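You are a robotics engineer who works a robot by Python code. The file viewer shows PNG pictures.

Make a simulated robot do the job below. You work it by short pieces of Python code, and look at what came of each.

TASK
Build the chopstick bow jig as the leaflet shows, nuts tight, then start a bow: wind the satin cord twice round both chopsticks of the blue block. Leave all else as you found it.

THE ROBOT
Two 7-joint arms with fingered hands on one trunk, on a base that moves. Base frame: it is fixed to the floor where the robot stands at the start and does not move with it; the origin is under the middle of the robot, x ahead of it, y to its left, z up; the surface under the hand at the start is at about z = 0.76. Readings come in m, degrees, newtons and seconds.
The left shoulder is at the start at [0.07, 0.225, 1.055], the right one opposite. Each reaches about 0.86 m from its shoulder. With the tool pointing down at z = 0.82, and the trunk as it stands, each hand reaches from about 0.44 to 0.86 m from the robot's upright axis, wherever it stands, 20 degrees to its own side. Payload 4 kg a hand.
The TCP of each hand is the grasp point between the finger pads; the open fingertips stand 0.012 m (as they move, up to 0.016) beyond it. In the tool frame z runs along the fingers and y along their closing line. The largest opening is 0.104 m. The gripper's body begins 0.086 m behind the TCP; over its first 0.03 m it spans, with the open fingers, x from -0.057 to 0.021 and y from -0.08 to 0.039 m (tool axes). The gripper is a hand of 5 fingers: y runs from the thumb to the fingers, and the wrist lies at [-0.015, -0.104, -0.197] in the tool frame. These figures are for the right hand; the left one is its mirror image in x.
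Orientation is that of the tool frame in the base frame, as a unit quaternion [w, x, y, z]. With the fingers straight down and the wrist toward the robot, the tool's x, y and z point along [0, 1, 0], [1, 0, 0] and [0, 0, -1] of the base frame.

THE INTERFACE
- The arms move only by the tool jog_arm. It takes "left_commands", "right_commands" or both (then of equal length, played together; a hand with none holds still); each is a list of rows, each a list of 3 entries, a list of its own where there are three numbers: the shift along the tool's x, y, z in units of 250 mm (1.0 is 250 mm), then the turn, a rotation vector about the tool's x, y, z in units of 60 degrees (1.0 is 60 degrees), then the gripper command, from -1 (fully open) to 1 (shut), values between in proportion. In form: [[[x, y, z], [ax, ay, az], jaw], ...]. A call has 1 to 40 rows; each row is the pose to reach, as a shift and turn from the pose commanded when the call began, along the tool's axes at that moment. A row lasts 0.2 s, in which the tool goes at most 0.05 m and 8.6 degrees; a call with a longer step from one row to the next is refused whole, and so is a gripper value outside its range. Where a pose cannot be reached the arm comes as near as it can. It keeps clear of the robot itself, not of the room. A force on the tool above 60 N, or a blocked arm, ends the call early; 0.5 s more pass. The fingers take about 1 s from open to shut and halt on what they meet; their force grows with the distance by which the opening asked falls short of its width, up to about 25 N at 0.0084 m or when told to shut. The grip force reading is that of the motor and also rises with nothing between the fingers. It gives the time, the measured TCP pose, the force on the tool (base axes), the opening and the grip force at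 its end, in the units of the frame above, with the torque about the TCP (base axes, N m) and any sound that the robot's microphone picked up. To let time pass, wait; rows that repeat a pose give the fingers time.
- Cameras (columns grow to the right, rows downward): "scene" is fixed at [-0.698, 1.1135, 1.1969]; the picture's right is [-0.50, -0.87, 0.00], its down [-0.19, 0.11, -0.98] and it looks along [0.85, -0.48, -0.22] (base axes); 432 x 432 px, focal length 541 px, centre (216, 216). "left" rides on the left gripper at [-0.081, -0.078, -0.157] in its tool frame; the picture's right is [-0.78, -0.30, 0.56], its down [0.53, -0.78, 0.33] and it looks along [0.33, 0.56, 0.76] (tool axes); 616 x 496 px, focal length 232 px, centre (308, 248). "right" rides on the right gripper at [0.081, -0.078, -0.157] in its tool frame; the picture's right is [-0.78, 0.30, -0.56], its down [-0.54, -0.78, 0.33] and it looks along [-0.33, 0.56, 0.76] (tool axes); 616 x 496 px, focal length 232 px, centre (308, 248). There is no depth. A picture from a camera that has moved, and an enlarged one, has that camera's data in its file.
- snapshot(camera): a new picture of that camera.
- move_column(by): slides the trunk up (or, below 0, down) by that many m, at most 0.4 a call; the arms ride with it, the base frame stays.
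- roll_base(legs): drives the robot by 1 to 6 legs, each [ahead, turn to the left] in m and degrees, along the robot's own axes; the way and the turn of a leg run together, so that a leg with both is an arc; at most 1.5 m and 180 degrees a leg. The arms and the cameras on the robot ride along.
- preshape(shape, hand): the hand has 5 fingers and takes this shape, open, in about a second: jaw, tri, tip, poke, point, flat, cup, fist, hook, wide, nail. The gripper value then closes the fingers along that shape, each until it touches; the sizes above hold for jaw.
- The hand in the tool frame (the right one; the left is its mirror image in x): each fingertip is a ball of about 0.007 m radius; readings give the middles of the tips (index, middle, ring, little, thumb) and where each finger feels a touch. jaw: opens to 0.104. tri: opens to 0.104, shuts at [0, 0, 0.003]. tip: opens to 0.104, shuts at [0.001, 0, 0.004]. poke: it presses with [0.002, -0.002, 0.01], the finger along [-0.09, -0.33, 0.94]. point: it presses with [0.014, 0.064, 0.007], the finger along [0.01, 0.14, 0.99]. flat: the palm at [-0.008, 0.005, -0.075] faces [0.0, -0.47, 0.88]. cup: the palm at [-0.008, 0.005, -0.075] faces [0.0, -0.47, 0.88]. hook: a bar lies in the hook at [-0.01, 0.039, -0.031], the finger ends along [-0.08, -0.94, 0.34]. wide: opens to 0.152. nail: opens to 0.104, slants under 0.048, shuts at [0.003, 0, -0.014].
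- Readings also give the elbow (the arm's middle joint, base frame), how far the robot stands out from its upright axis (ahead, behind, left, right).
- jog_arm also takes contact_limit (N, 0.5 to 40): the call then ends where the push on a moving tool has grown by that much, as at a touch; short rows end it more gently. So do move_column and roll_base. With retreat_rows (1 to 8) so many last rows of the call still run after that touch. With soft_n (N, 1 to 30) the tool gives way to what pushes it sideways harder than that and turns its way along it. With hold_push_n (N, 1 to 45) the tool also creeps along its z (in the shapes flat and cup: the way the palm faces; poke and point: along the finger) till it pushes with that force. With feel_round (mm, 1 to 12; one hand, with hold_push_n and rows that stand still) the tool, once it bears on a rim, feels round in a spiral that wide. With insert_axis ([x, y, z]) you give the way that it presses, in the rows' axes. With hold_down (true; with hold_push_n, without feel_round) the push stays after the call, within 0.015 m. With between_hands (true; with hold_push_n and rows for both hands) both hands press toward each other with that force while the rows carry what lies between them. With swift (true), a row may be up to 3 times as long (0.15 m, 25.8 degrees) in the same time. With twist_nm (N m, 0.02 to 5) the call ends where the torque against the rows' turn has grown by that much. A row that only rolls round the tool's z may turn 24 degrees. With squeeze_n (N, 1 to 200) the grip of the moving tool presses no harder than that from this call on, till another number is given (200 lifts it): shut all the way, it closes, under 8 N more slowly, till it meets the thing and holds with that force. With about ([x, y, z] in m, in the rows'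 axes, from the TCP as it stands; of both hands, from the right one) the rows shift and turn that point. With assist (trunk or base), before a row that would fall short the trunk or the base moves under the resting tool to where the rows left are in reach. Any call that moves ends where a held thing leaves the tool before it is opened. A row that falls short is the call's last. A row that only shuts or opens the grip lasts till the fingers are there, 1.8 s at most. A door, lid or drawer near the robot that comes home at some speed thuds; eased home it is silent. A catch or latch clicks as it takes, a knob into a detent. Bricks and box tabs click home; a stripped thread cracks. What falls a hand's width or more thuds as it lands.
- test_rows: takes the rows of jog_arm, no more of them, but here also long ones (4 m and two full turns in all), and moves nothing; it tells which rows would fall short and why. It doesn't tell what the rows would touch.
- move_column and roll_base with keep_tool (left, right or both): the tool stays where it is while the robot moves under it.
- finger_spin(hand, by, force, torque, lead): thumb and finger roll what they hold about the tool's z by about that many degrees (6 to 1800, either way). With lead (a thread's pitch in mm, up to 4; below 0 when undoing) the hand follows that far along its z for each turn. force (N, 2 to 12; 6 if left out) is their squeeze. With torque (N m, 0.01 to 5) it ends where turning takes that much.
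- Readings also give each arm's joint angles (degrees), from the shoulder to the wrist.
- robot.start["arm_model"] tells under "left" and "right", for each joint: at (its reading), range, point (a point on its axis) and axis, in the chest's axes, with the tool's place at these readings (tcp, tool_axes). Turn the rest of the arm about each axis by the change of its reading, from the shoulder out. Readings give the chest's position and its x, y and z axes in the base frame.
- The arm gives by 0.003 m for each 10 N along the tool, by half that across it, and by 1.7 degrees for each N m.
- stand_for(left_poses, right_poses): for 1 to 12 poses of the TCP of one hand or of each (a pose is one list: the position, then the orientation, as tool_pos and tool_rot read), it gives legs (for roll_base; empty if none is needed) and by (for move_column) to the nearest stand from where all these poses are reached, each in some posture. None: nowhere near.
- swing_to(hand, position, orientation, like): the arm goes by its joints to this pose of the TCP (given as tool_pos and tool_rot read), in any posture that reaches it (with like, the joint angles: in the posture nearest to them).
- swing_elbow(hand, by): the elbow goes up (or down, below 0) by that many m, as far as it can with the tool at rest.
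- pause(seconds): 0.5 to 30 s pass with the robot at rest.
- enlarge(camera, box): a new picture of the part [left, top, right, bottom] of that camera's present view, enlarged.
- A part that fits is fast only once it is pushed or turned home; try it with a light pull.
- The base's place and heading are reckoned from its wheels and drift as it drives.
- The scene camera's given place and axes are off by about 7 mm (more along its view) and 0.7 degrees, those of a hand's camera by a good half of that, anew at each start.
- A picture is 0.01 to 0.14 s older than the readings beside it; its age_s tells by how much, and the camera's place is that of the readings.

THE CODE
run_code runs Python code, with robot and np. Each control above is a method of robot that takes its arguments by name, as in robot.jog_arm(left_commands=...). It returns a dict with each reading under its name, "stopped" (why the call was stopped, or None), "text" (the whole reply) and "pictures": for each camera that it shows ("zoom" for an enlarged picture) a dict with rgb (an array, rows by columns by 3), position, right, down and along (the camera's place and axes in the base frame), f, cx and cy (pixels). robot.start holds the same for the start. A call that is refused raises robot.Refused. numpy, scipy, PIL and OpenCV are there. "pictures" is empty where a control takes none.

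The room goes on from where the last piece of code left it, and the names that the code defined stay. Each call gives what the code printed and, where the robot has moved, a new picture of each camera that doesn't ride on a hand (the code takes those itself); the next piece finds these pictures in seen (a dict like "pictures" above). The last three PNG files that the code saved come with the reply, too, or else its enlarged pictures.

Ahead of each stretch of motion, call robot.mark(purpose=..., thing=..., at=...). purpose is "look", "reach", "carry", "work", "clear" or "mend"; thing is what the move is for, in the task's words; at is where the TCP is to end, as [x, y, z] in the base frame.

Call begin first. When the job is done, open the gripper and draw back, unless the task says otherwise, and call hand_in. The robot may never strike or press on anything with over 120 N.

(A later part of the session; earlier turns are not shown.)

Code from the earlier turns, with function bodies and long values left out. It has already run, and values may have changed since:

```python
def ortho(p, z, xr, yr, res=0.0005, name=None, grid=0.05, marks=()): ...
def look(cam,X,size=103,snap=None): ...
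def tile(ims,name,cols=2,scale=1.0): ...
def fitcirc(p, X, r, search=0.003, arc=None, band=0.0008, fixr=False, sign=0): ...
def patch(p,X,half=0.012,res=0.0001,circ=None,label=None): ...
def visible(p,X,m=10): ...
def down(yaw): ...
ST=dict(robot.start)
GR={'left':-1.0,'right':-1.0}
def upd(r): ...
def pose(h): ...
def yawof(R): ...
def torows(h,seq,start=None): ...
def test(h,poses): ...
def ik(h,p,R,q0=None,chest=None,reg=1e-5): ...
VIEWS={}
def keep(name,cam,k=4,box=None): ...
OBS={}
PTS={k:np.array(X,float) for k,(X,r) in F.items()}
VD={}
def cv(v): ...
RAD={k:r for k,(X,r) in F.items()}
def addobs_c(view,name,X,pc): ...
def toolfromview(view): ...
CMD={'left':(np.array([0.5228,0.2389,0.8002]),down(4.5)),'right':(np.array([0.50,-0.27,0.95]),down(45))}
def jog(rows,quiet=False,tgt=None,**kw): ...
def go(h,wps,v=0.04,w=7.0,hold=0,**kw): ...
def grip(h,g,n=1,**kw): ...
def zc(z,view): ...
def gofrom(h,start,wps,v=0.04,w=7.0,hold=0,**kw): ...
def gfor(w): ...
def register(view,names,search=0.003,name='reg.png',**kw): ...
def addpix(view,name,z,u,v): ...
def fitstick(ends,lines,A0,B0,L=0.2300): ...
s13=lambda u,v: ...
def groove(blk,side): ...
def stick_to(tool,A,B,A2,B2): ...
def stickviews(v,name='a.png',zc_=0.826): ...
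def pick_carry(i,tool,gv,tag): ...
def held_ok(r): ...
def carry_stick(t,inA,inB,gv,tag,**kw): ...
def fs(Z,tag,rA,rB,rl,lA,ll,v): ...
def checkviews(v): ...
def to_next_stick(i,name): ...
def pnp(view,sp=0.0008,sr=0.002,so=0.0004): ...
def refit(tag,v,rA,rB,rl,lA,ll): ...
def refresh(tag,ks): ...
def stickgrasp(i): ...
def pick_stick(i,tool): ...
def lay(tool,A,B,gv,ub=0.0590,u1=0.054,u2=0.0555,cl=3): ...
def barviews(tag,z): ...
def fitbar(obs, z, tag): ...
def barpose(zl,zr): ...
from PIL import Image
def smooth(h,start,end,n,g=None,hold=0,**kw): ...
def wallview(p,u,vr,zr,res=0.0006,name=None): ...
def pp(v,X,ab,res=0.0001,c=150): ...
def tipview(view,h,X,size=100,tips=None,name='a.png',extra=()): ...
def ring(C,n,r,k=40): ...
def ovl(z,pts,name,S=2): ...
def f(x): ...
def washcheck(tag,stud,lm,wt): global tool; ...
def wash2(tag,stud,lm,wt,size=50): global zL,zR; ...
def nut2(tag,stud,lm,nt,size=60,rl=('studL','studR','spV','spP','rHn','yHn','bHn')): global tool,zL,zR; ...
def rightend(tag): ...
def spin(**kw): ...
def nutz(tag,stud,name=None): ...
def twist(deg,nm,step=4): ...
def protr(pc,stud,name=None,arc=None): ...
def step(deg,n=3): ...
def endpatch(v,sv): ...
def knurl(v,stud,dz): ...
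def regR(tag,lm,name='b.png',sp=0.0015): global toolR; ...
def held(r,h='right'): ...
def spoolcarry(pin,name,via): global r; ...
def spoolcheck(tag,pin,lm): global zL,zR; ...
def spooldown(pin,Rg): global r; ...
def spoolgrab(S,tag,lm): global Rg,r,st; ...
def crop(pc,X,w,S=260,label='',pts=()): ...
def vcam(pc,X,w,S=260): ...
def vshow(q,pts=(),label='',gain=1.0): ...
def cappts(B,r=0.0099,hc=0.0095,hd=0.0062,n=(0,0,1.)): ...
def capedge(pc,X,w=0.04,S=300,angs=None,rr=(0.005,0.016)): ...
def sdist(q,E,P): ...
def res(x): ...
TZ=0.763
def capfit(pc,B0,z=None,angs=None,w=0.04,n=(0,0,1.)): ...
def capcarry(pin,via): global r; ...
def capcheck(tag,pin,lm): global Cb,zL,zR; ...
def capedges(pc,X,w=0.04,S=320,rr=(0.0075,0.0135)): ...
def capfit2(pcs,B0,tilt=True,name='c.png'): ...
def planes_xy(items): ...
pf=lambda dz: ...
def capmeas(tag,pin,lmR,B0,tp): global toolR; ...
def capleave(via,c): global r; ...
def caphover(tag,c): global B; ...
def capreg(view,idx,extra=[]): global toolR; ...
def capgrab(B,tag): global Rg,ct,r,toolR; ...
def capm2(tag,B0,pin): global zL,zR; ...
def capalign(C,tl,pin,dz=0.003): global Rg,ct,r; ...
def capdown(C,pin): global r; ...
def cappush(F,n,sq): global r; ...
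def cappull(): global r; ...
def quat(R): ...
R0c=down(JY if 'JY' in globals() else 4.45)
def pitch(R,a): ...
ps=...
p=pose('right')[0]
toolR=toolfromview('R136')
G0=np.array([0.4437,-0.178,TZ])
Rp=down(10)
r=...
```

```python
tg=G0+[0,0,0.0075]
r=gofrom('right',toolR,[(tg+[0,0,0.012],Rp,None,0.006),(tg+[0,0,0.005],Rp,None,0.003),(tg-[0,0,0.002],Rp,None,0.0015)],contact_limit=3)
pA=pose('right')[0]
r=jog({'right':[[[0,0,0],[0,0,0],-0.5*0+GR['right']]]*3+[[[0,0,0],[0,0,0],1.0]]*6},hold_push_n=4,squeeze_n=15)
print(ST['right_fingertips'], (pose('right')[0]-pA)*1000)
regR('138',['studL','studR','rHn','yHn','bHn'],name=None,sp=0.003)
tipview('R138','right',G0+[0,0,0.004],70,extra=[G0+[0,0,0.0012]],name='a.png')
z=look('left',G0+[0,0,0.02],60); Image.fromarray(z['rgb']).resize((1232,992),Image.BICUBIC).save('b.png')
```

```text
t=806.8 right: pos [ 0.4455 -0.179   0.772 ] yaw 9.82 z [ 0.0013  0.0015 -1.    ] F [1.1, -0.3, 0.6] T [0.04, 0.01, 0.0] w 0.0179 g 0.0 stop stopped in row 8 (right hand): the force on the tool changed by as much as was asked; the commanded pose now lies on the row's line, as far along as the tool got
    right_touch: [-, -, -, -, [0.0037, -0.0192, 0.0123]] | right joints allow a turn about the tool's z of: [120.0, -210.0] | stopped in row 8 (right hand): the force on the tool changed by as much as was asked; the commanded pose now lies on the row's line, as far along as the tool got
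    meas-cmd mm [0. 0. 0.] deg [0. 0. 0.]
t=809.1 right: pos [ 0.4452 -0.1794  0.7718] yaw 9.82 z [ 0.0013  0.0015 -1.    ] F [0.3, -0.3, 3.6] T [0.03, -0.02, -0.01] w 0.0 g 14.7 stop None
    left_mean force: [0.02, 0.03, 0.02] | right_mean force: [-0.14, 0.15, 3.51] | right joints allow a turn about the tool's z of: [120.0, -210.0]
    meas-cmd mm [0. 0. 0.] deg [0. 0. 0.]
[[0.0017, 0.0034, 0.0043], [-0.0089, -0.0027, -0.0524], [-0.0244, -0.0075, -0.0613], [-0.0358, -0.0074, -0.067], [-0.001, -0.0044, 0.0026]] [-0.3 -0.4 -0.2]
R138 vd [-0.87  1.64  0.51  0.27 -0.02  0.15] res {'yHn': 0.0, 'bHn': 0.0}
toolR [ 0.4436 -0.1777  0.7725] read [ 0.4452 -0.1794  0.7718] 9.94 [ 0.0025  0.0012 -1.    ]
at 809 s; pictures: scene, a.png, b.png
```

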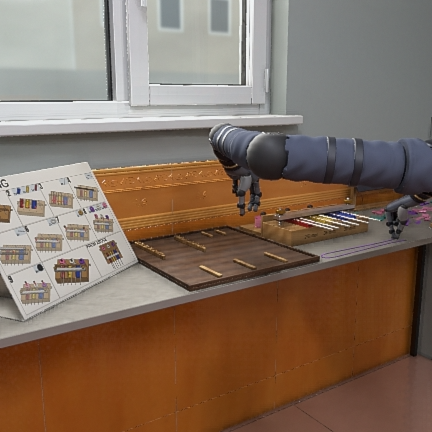

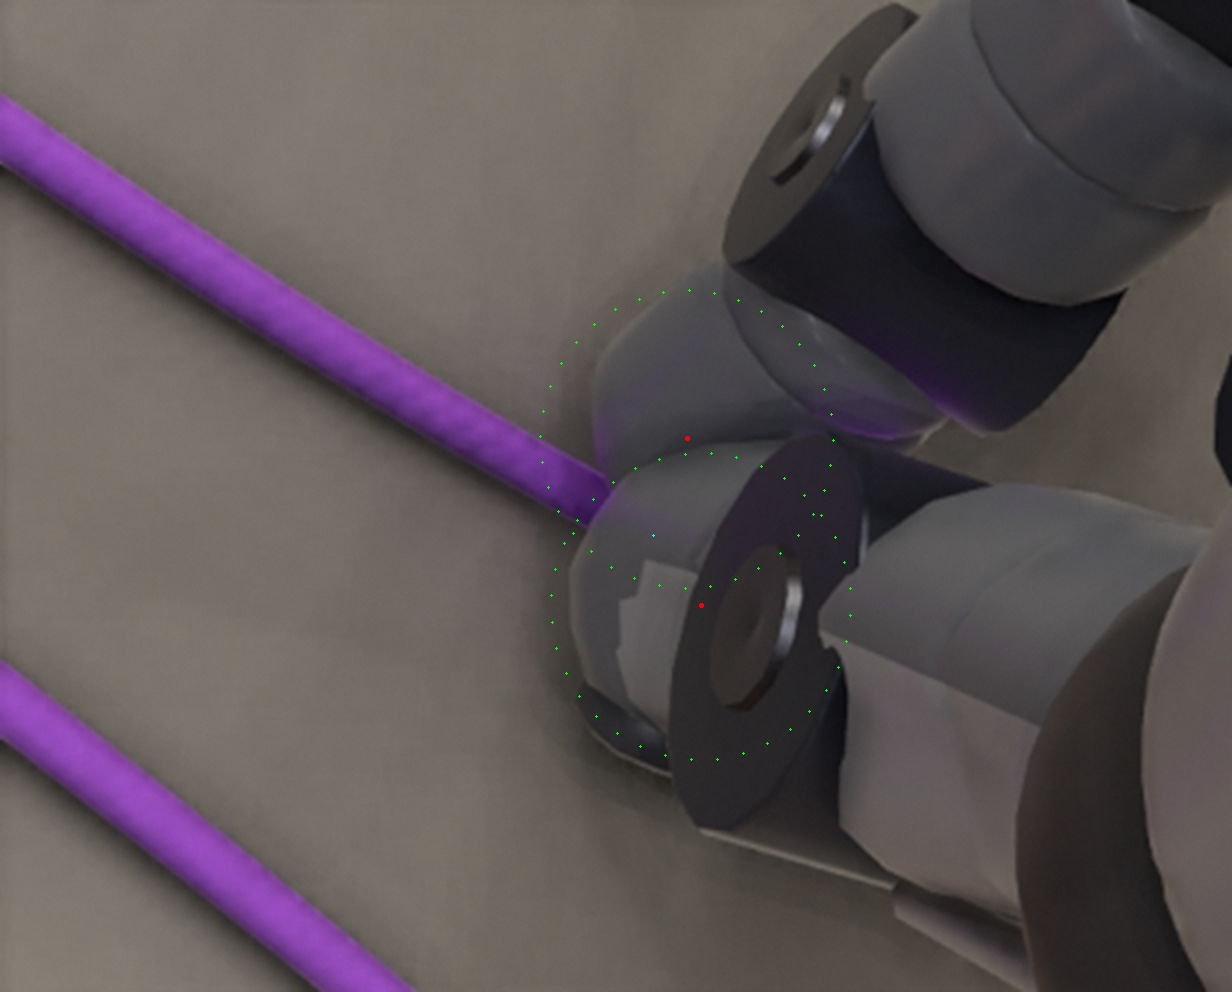

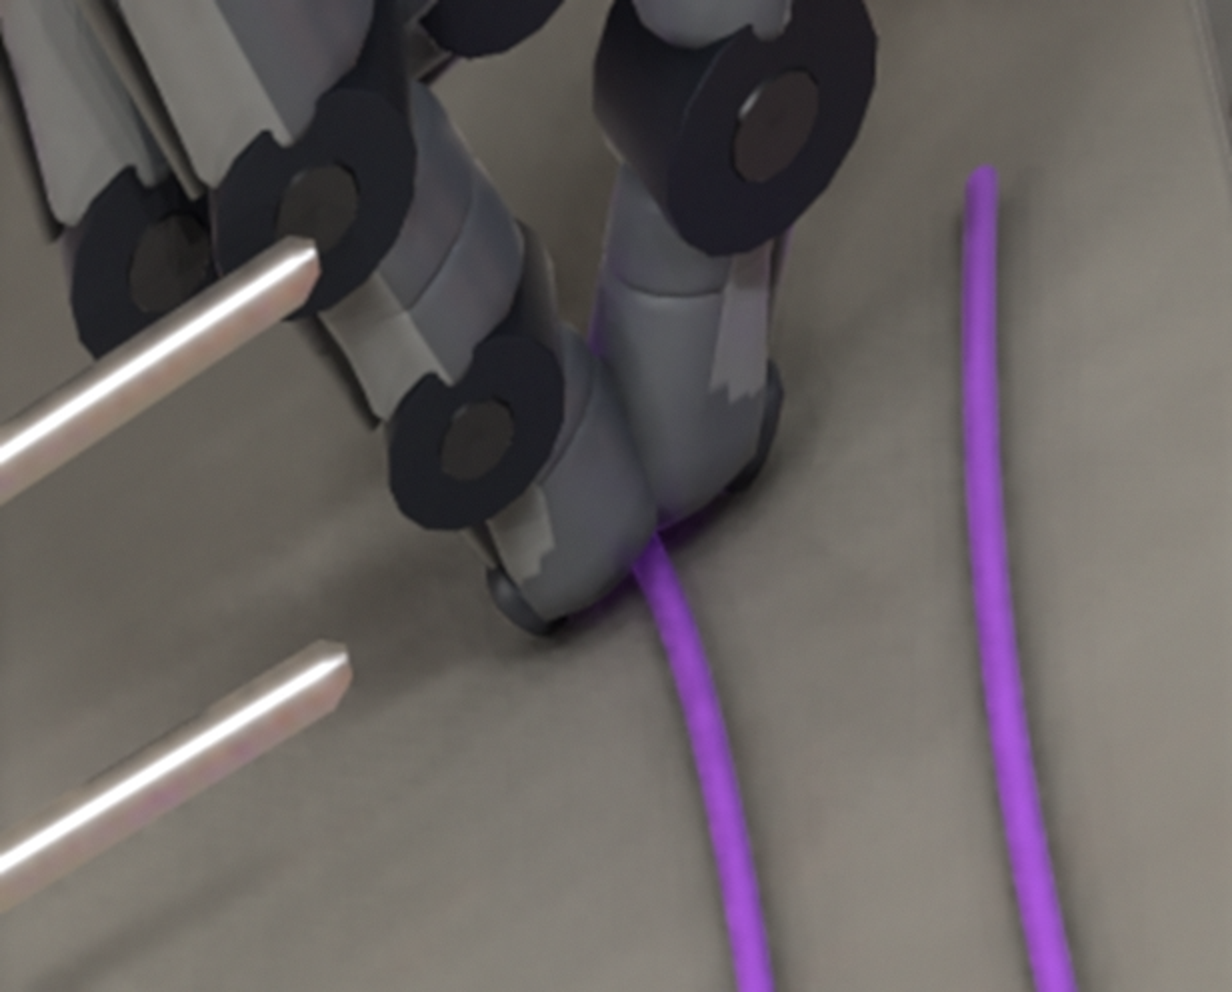

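```python
robot.mark(purpose='work',thing='satin cord',at=[0.43,-0.17,0.803])
p=pose('right')[0]; CMD['right']=(p-[0,0,0.003],pose('right')[1])
r=go('right',[(p+[0,0,0.008],None,None,0.005),(p+[-0.006,0.002,0.03],None,None,0.01)])
def shots(X,wr=200,wl=110,ws=60,name='a.png'):
    a=look('right',X,wr); b=look('left',X,wl)
    tile([Image.fromarray(a['rgb']),Image.fromarray(b['rgb'])],name,2); return a,b
a,b=shots(pose('right')[0],160,90)
```

```text
t=810.7 right: pos [ 0.4389 -0.1794  0.8023] yaw 9.82 z [ 0.0013  0.0015 -1.    ] F [0.3, 0.4, -0.2] T [0.01, -0.01, 0.0] w 0.0 g 14.7 stop None
    right joints allow a turn about the tool's z of: [120.0, -210.0]
    meas-cmd mm [-0.3 -2.   0.5] deg [ 0.  0. -0.]
at 813 s; pictures: scene, a.png
```

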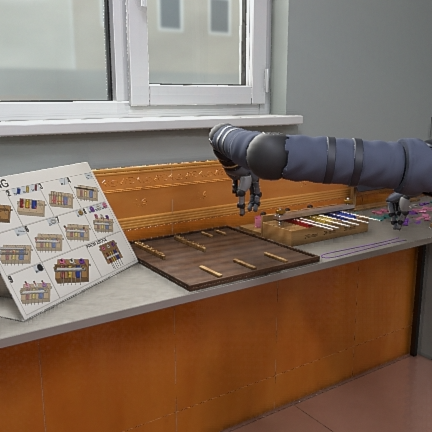

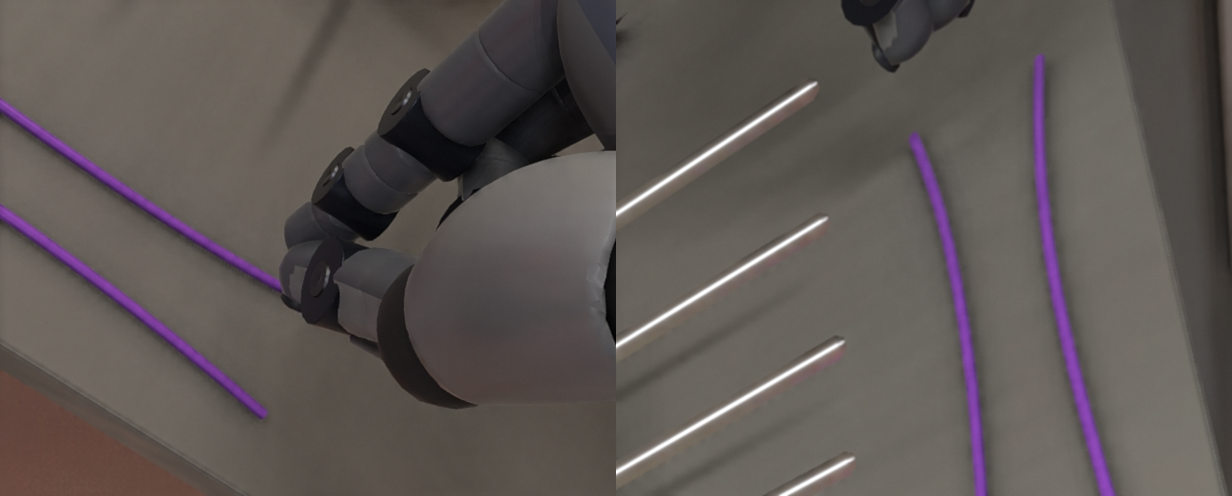

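```python
regR('139',['studL','studR','rHn','yHn','bHn'],name=None,sp=0.003)
ortho(cv('R139'),TZ+0.0005,(0.37,0.47),(-0.22,-0.02),0.00017,'a.png',grid=0.01)
VD['L136']=np.array([-3.0,1.0,0,0,0,0])*1e-3 if abs(VD['R136']).max()<0.1 else VD['L136']
print(VD['R136'])
for k in [k for k in OBS if k[0]=='L136']: del OBS[k]
register('L136',['studL','studR','rHn','yHn','bHn','bHf','yHf','rHf'],name='c.png',search=0.004,sp=0.004,sr=0.005)
ortho(cv('L136'),TZ+0.0005,(0.37,0.47),(-0.22,-0.02),0.00017,'b.png',grid=0.01)
for th in (35,47):
    Rq=pitch(R0c,th); print(Rq[:,2],Rq[:,1])
    for bx in (-0.087,-0.14):
        q,e,m=ik('right',np.array([0.395,-0.128,0.75]),Rq,chest=[bx,0,1.062],reg=1e-4); print(th,bx,np.round(q),round(e*1000,1),round(m))
test('right',[(np.array([0.41,-0.13,0.79]),pitch(R0c,47)),(np.array([0.405,-0.128,0.748]),pitch(R0c,47)),(np.array([0.372,-0.13,0.748]),pitch(R0c,47)),(np.array([0.39,-0.13,0.766]),pitch(R0c,47))]);
```

```text
R139 vd [-2.2   2.6   0.46  0.86  0.07 -0.  ] res {'yHn': 0.2, 'bHn': 0.2}
toolR [ 0.4374 -0.1761  0.8031] read [ 0.4389 -0.1794  0.8023] 9.93 [ 0.0009 -0.0002 -1.    ]
[-0.003   0.0017 -0.0004  0.0003 -0.0016  0.0013]
L136 vd [ -1.97  17.62   5.54  -5.81   0.94 -30.52] res {'studL': 0.6, 'yHf': 0.7}
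[ 0.5718  0.0445 -0.8192] [0.8167 0.0636 0.5736]
35 -0.087 [  1.  31. -38. 130. -28. -58.  54.] 0.1 14
35 -0.14 [  9.  30. -38. 122. -23. -56.  53.] 0.1 22
[ 0.7291  0.0567 -0.682 ] [0.6799 0.0529 0.7314]
47 -0.087 [ -9.  27. -34. 126. -50. -43.  66.] 0.1 18
47 -0.14 [ -1.  24. -33. 118. -43. -40.  62.] 0.1 26
every row is in reach
right fingertips at the last pose, as now bent (base frame): [[0.394, -0.126, 0.766], [0.347, -0.14, 0.805], [0.341, -0.157, 0.807], [0.337, -0.169, 0.81], [0.389, -0.129, 0.761]]
at 825 s; pictures: scene, a.png, c.png, b.png
```

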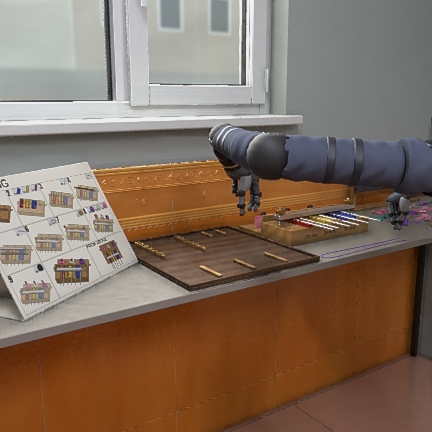

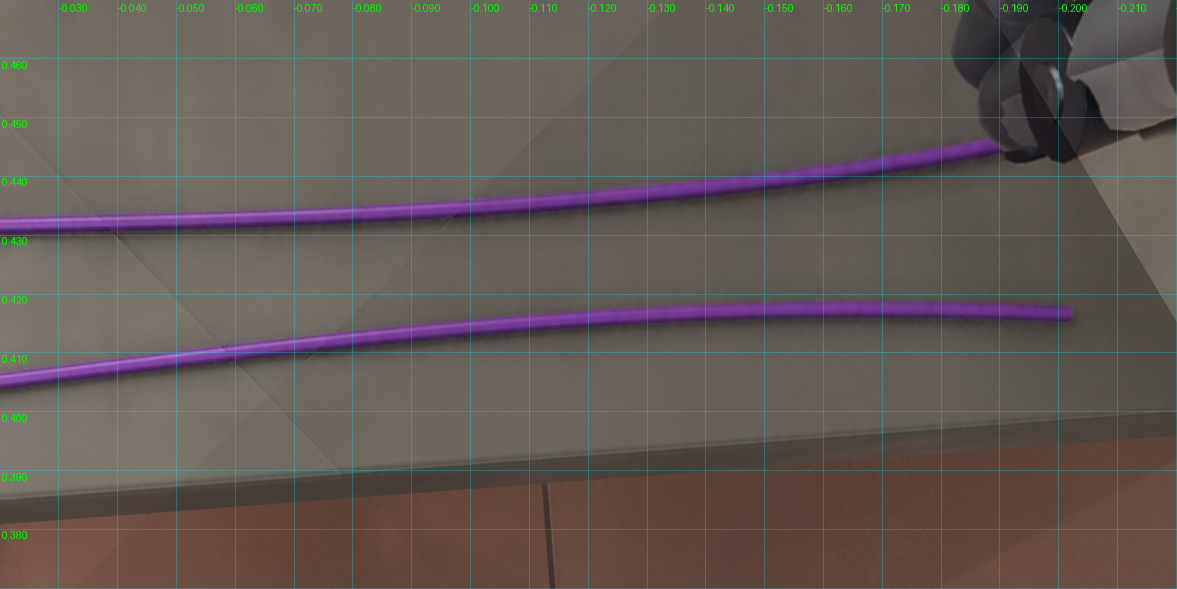

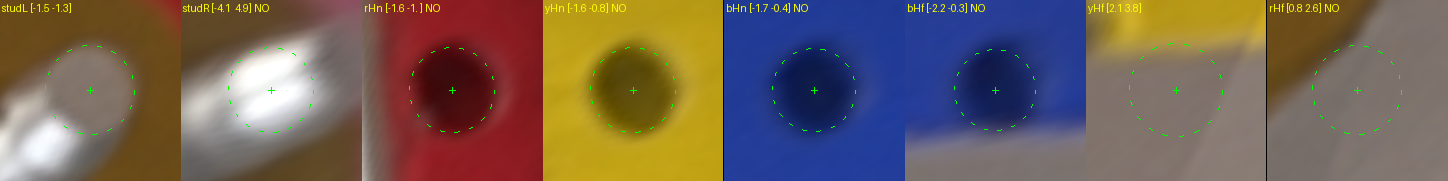

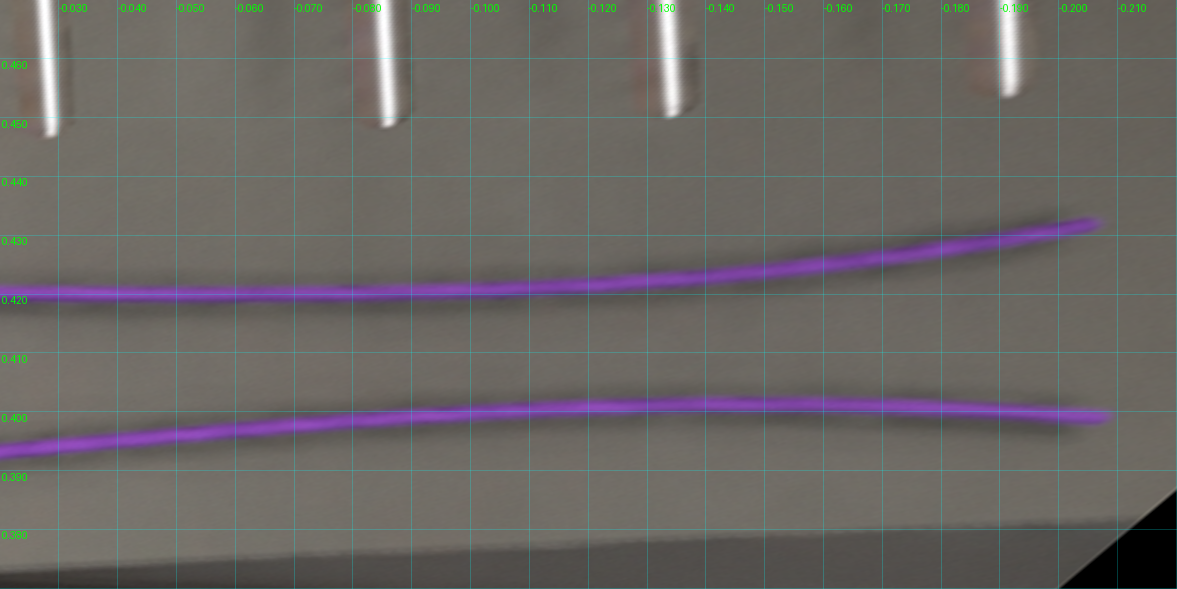

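```python
def regL(tag,init=None,lm=('studL','rHn','yHn','bHn','bHf'),name=None,new=True):
    v='L'+tag
    if new: keep(v,'left')
    for k in [k for k in OBS if k[0]==v]: del OBS[k]
    VD[v]=np.array(VL0 if init is None else init,float).copy(); pc=cv(v); ims=[]
    for k in lm:
        if not visible(pc,PTS[k],15): continue
        C,rr,e=fitcirc(pc,PTS[k],RAD[k],search=0.003,band=0.0004,sign=0)
        if abs(rr/RAD[k]-1)<0.15 and np.linalg.norm(C-PTS[k])<0.0035: addobs_c(v,k,C,pc)
        ims.append(patch(pc,C,0.006,0.006/90,circ=rr,label=f'{k} {np.round((C-PTS[k])[:2]*1000,1)}'))
    if name: tile(ims,name,8)
    pnp(v,sp=0.003,sr=0.004)
VL0=np.array([-0.0015,0.002,0,0,0,0])
regL('136',new=False,name='c.png'); VL0=VD['L136'].copy()
ortho(cv('L136'),TZ+0.0005,(0.37,0.47),(-0.22,-0.02),0.00017,'b.png',grid=0.01)
```

```text
L136 vd [-2.05  2.6  -0.17 -1.35 -0.58  0.73] res {'studL': 0.2, 'rHn': 0.3, 'yHn': 0.2, 'bHn': 0.4, 'bHf': 0.5}
at 825 s; pictures: c.png, b.png
```

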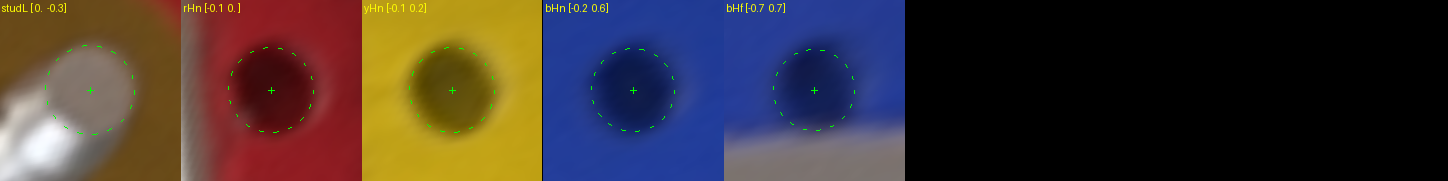

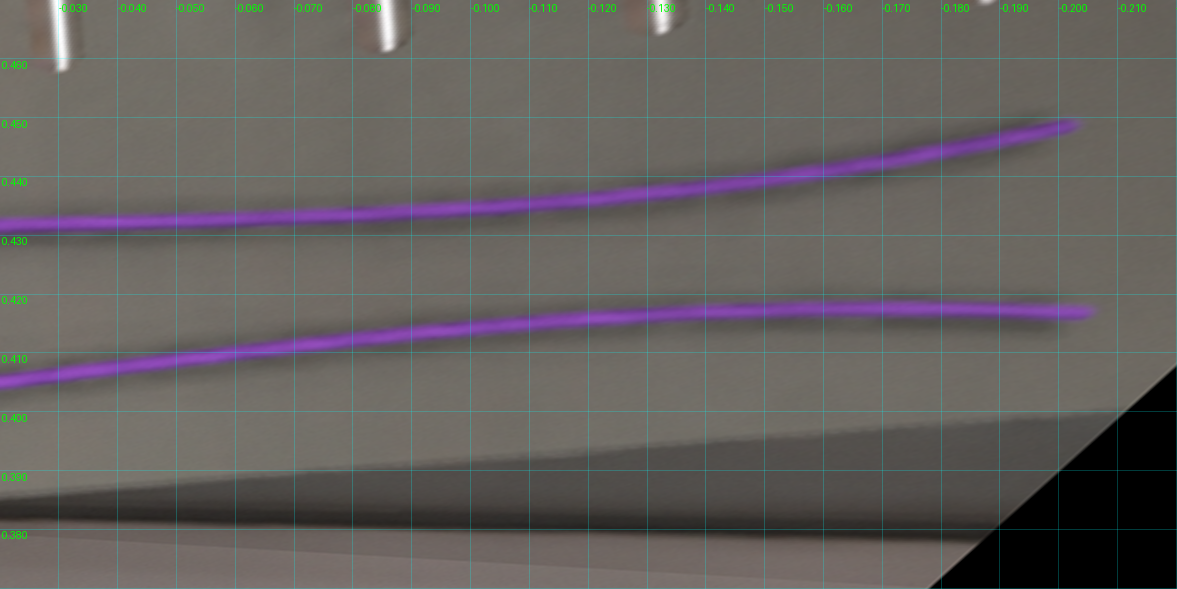

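```python
Rq=pitch(R0c,47)
robot.mark(purpose='mend',thing='satin cord',at=[0.392,-0.13,0.765])
I0=np.array([0.4268,-0.130,TZ+0.006])
ti=np.array([0.001,0.035,0.0035])
hov=I0+[0,0,0.014]-Rq@ti
r=gofrom('right',toolR,[((0.405,-0.155,0.815),pitch(R0c,18),gfor(0.02),0.03),(hov+[-0.006,-0.002,0.025],pitch(R0c,42),gfor(0.05),0.03),(hov,Rq,gfor(0.056),0.012)],w=7.5,squeeze_n=15)
def tipsmean(n=12,h='right'):
    return np.mean([robot.snapshot(camera=h).get(h+'_fingertips',ST[h+'_fingertips']) for i in range(1)],0)
print(ST['right_fingertips'],ST['right_joint angles'])
keep('R140','right'); VD['R140']=VD['R139'].copy(); regL('140')
Image.fromarray(VIEWS['R140']['rgb']).resize((1232,992)).save('a.png')
toolR=toolfromview('R140'); I=toolR[0]+toolR[1]@ti; print(I)
z=zc(look('left',I-[0.01,0,0.02],70),'L140'); ovl(z,np.vstack([ring(I,[0,1,0],0.007),[I0]]),'b.png')
```

```text
t=828.2 right: pos [ 0.4005 -0.136   0.7606] yaw 3.97 z [ 0.7298  0.0544 -0.6815] F [-0.3, -0.2, 0.0] T [0.02, 0.0, 0.01] w 0.0554 g 0.0 stop None
    right joints allow a turn about the tool's z of: [120.0, -110.0]
    meas-cmd mm [-1.9 -1.8  2. ] deg [ 0.05 -0.01 -0.2 ]
[[-0.0003, 0.0358, 0.0043], [-0.0093, -0.005, -0.0474], [-0.0247, -0.0063, -0.0561], [-0.0367, -0.0085, -0.0618], [-0.0014, -0.036, 0.0032]] [44.3, 49.6, -94.3, 126.9, -44.4, -78.4, 100.7]
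L140 vd [-1.63  2.77 -0.14 -0.54  0.01  0.6 ] res {'rHn': 0.1, 'yHn': 0.1, 'bHn': 0.2, 'bHf': 0.3}
[ 0.4253 -0.1294  0.7837]
at 828 s; pictures: scene, a.png, b.png
```

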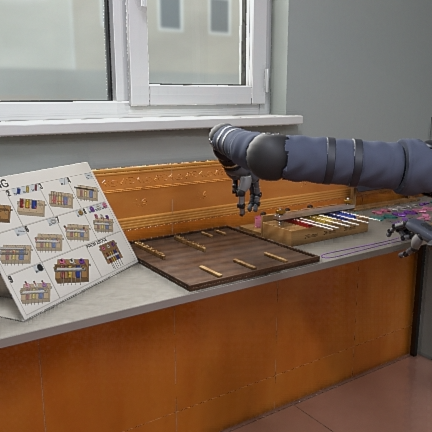

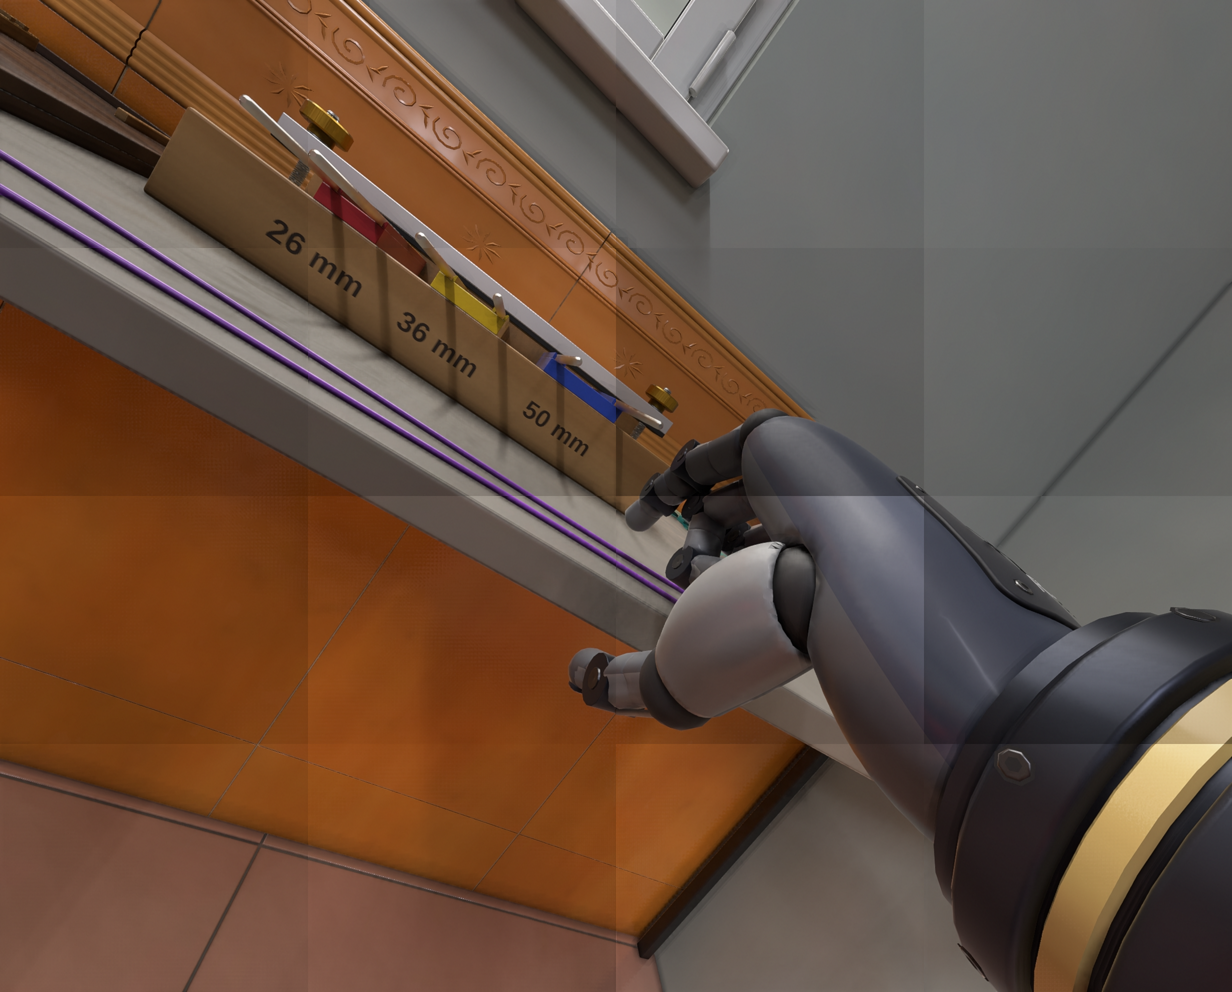

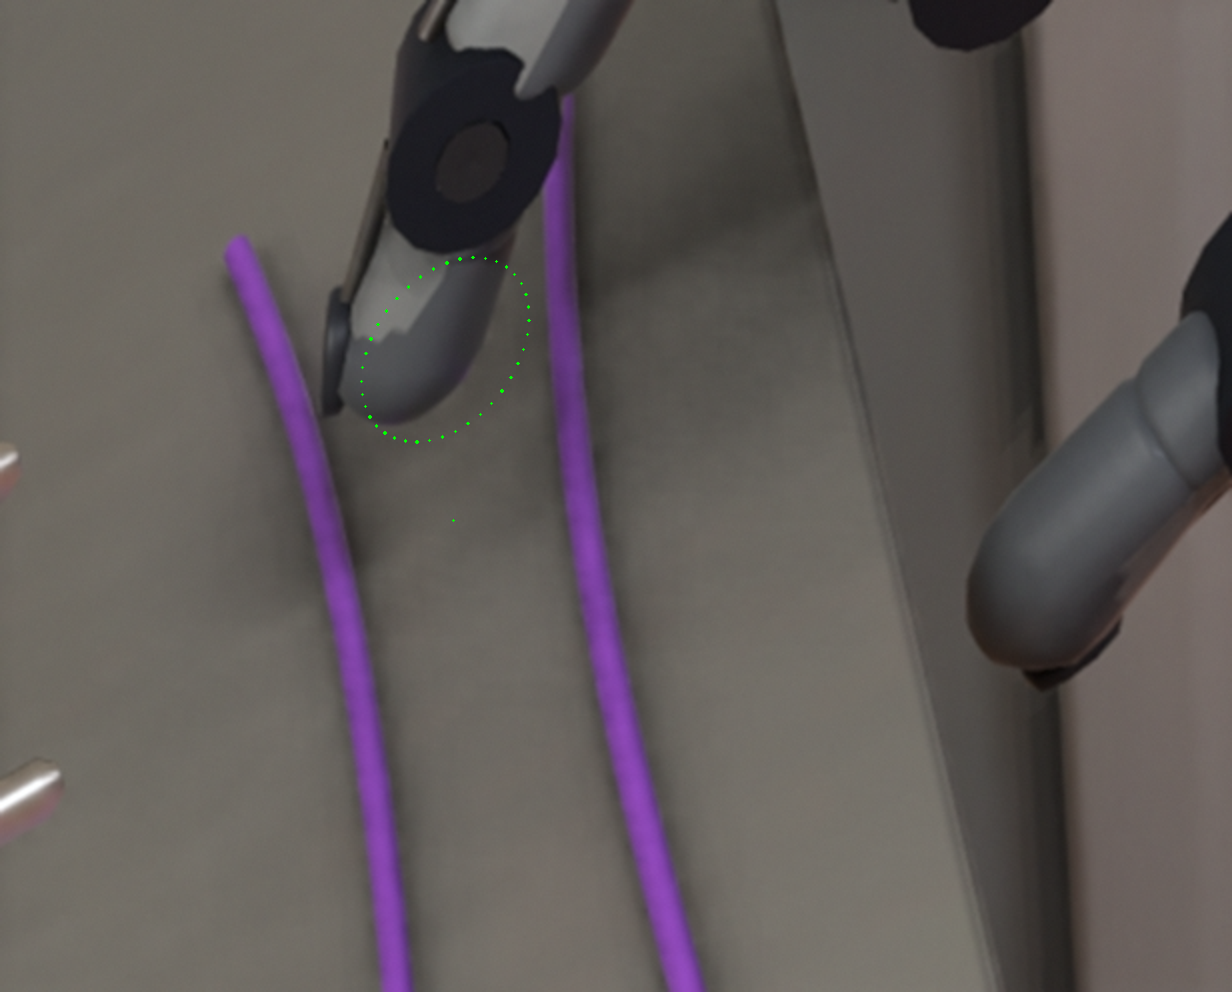

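```python
r=go('right',[(CMD['right'][0]+[0.0003,0,-0.009],None,None,0.005),(CMD['right'][0]+[0.0003,0,-0.022],None,None,0.002)],contact_limit=2)
pA=pose('right')[0].copy(); off=toolR[0]-VIEWS['R140']['tool'][0]; print('index',pA+off+pose('right')[1]@ti)
Rc=CMD['right'][1]; ax=Rc.T@np.array([0,0,-1.])
Ux=np.array([np.cos(np.radians(4.45)),np.sin(np.radians(4.45)),0])
dist=(pA+off+pose('right')[1]@ti)[0]-0.3985
rows=[[[float(a) for a in Rc.T@(-Ux*dist*s)/0.25],[0,0,0],GR['right']] for s in np.r_[0,np.linspace(0.08,1,10)]]
if r['stopped']:
    r=jog({'right':rows},hold_push_n=2,insert_axis=[float(a) for a in ax])
I=pose('right')[0]+off+pose('right')[1]@ti; print('index',I)
z=zc(look('left',I-[0.0,0,0.005],90),'L140'); ovl(z,np.vstack([ring(I,[0,1,0],0.007)]),'b.png')
a=look('right',I,120); Image.fromarray(a['rgb']).resize((1232,992),Image.BICUBIC).save('a.png')
```

```text
t=830.5 right: pos [ 0.4021 -0.1341  0.7414] yaw 4.09 z [ 0.7319  0.0551 -0.6792] F [-0.3, 0.0, 1.1] T [0.01, -0.06, -0.01] w 0.0597 g 0.0 stop stopped in row 9 (right hand): the force on the tool changed by as much as was asked; the commanded pose now lies on the row's line, as far along as the tool got
    right_touch: [[0.0004, 0.0337, 0.0078], -, -, -, -] | right joints allow a turn about the tool's z of: [130.0, -110.0] | stopped in row 9 (right hand): the force on the tool changed by as much as was asked; the commanded pose now lies on the row's line, as far along as the tool got
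    meas-cmd mm [0. 0. 0.] deg [0. 0. 0.]
index [ 0.4269 -0.1275  0.7646]
t=833.0 right: pos [ 0.3725 -0.1362  0.7425] yaw 4.14 z [ 0.7305  0.0569 -0.6805] F [0.9, -0.4, 2.0] T [-0.01, -0.06, 0.04] w 0.0585 g 0.1 stop None
    right_touch: [[0.0002, 0.0324, 0.0086], -, -, -, -] | right joints allow a turn about the tool's z of: [130.0, -110.0]
    meas-cmd mm [0. 0. 0.] deg [0. 0. 0.]
index [ 0.3973 -0.1296  0.7656]
at 833 s; pictures: scene, b.png, a.png
```

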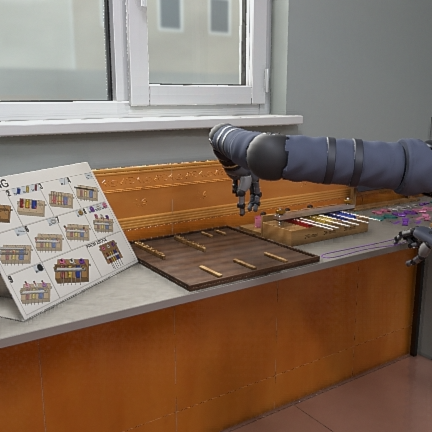

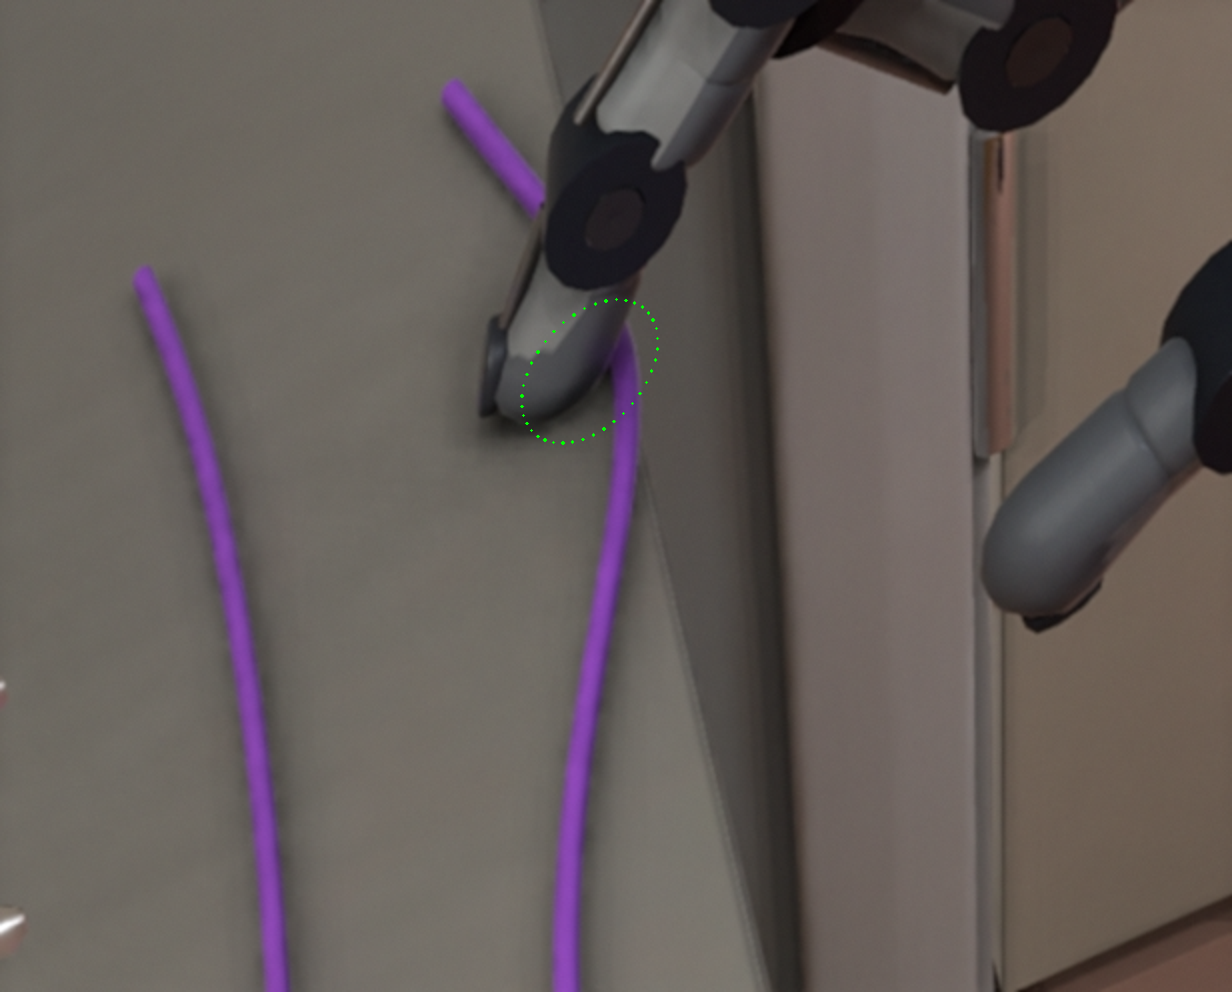

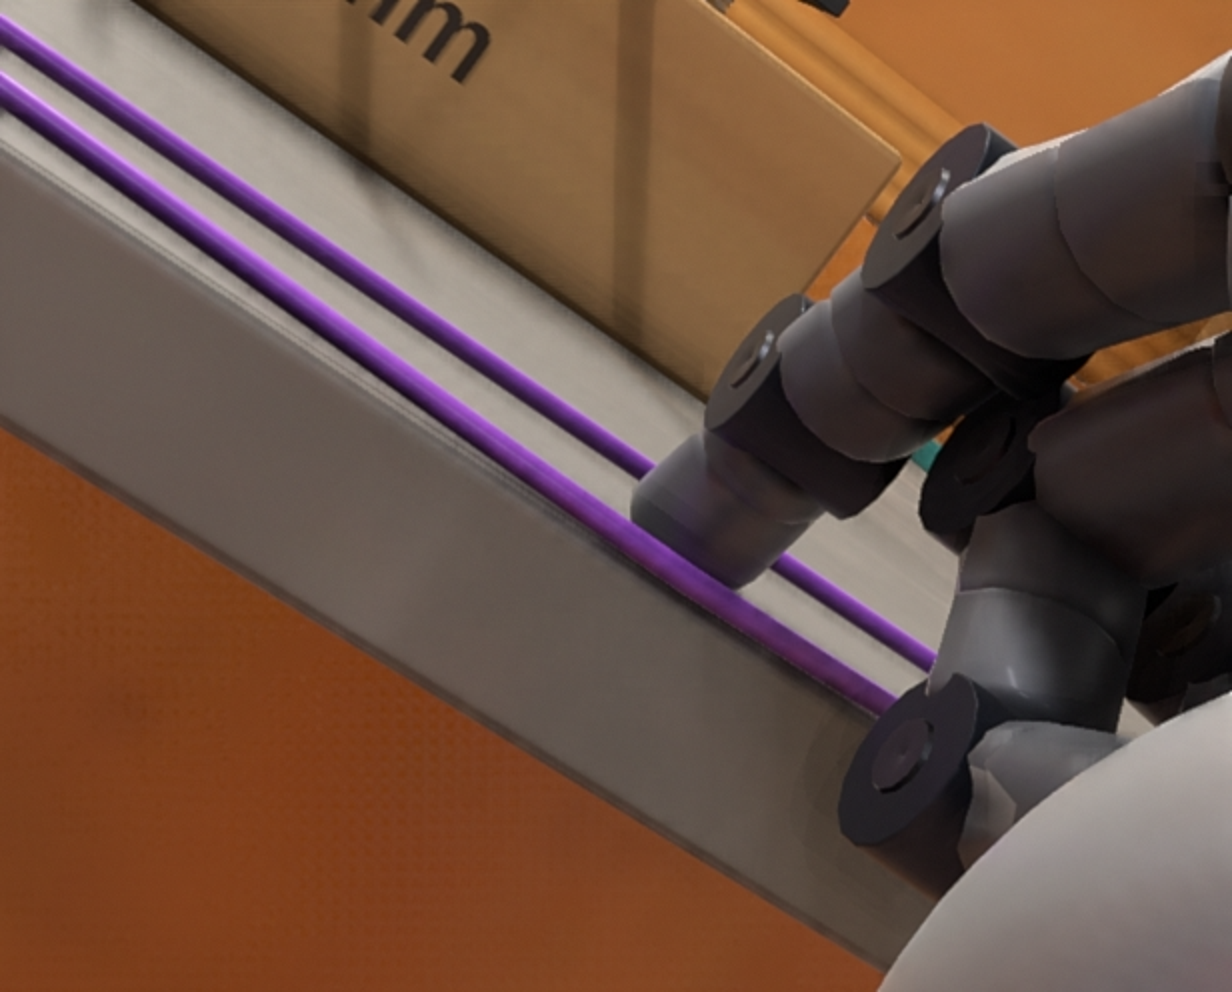

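```python
print(ST['right_fingertips'])
cur=(pose('right')[0]+off,pose('right')[1])
Cc=np.array([0.3865,-0.131,0.7635])
Ifix=Cc+Rq@np.array([0,0.0075,0.0015])
def tcp_for(I,s): return I-Rq@np.array([0.0005,s,0.0038])
wp=tcp_for(Ifix+[0.0005,0,-0.0008],0.0125)
print(cur[0],wp)
seq=[]
for s in np.linspace(0.1,1,10):
    seq.append((cur[0]+(wp-cur[0])*s,Rq,gfor(0.056+(0.011-0.056)*s)))
r=jog({'right':torows('right',seq+[seq[-1]],cur)})
print(ST['right_fingertips'])
cur=(pose('right')[0]+off,pose('right')[1])
tp=np.array(ST['right_fingertips']); I=cur[0]+cur[1]@tp[0]; T=cur[0]+cur[1]@tp[4]; print(I,T)
z=zc(look('left',I-[0.005,0,0.003],60),'L140'); ovl(z,np.vstack([[I,T,Cc]]),'b.png')
a=look('right',I,103); Image.fromarray(a['rgb']).resize((1232,992),Image.BICUBIC).save('a.png')
```

```text
[[0.0, 0.0362, 0.0042], [-0.0093, -0.005, -0.0474], [-0.0247, -0.0063, -0.0561], [-0.0367, -0.0085, -0.0618], [0.0006, -0.0365, 0.0027]]
[ 0.3711 -0.1325  0.7424] [ 0.382  -0.1319  0.7606]
t=835.8 right: pos [ 0.3843 -0.1364  0.7589] yaw 4.14 z [ 0.7305  0.0569 -0.6805] F [-0.5, -0.5, 0.8] T [0.03, 0.0, 0.0] w 0.0184 g 0.1 stop None
    right_touch: [[0.0012, 0.009, 0.008], -, -, -, -] | right joints allow a turn about the tool's z of: [120.0, -110.0]
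    meas-cmd mm [ 0.9 -0.8 -1.8] deg [ 0.16 -0.1  -0.14]
[[0.001, 0.0133, 0.003], [-0.0093, -0.0033, -0.0482], [-0.0247, -0.0063, -0.0561], [-0.0367, -0.0085, -0.0618], [0.0002, -0.014, 0.0009]]
[ 0.394  -0.1309  0.7665] [ 0.374  -0.1332  0.7479]
at 836 s; pictures: scene, b.png, a.png
```

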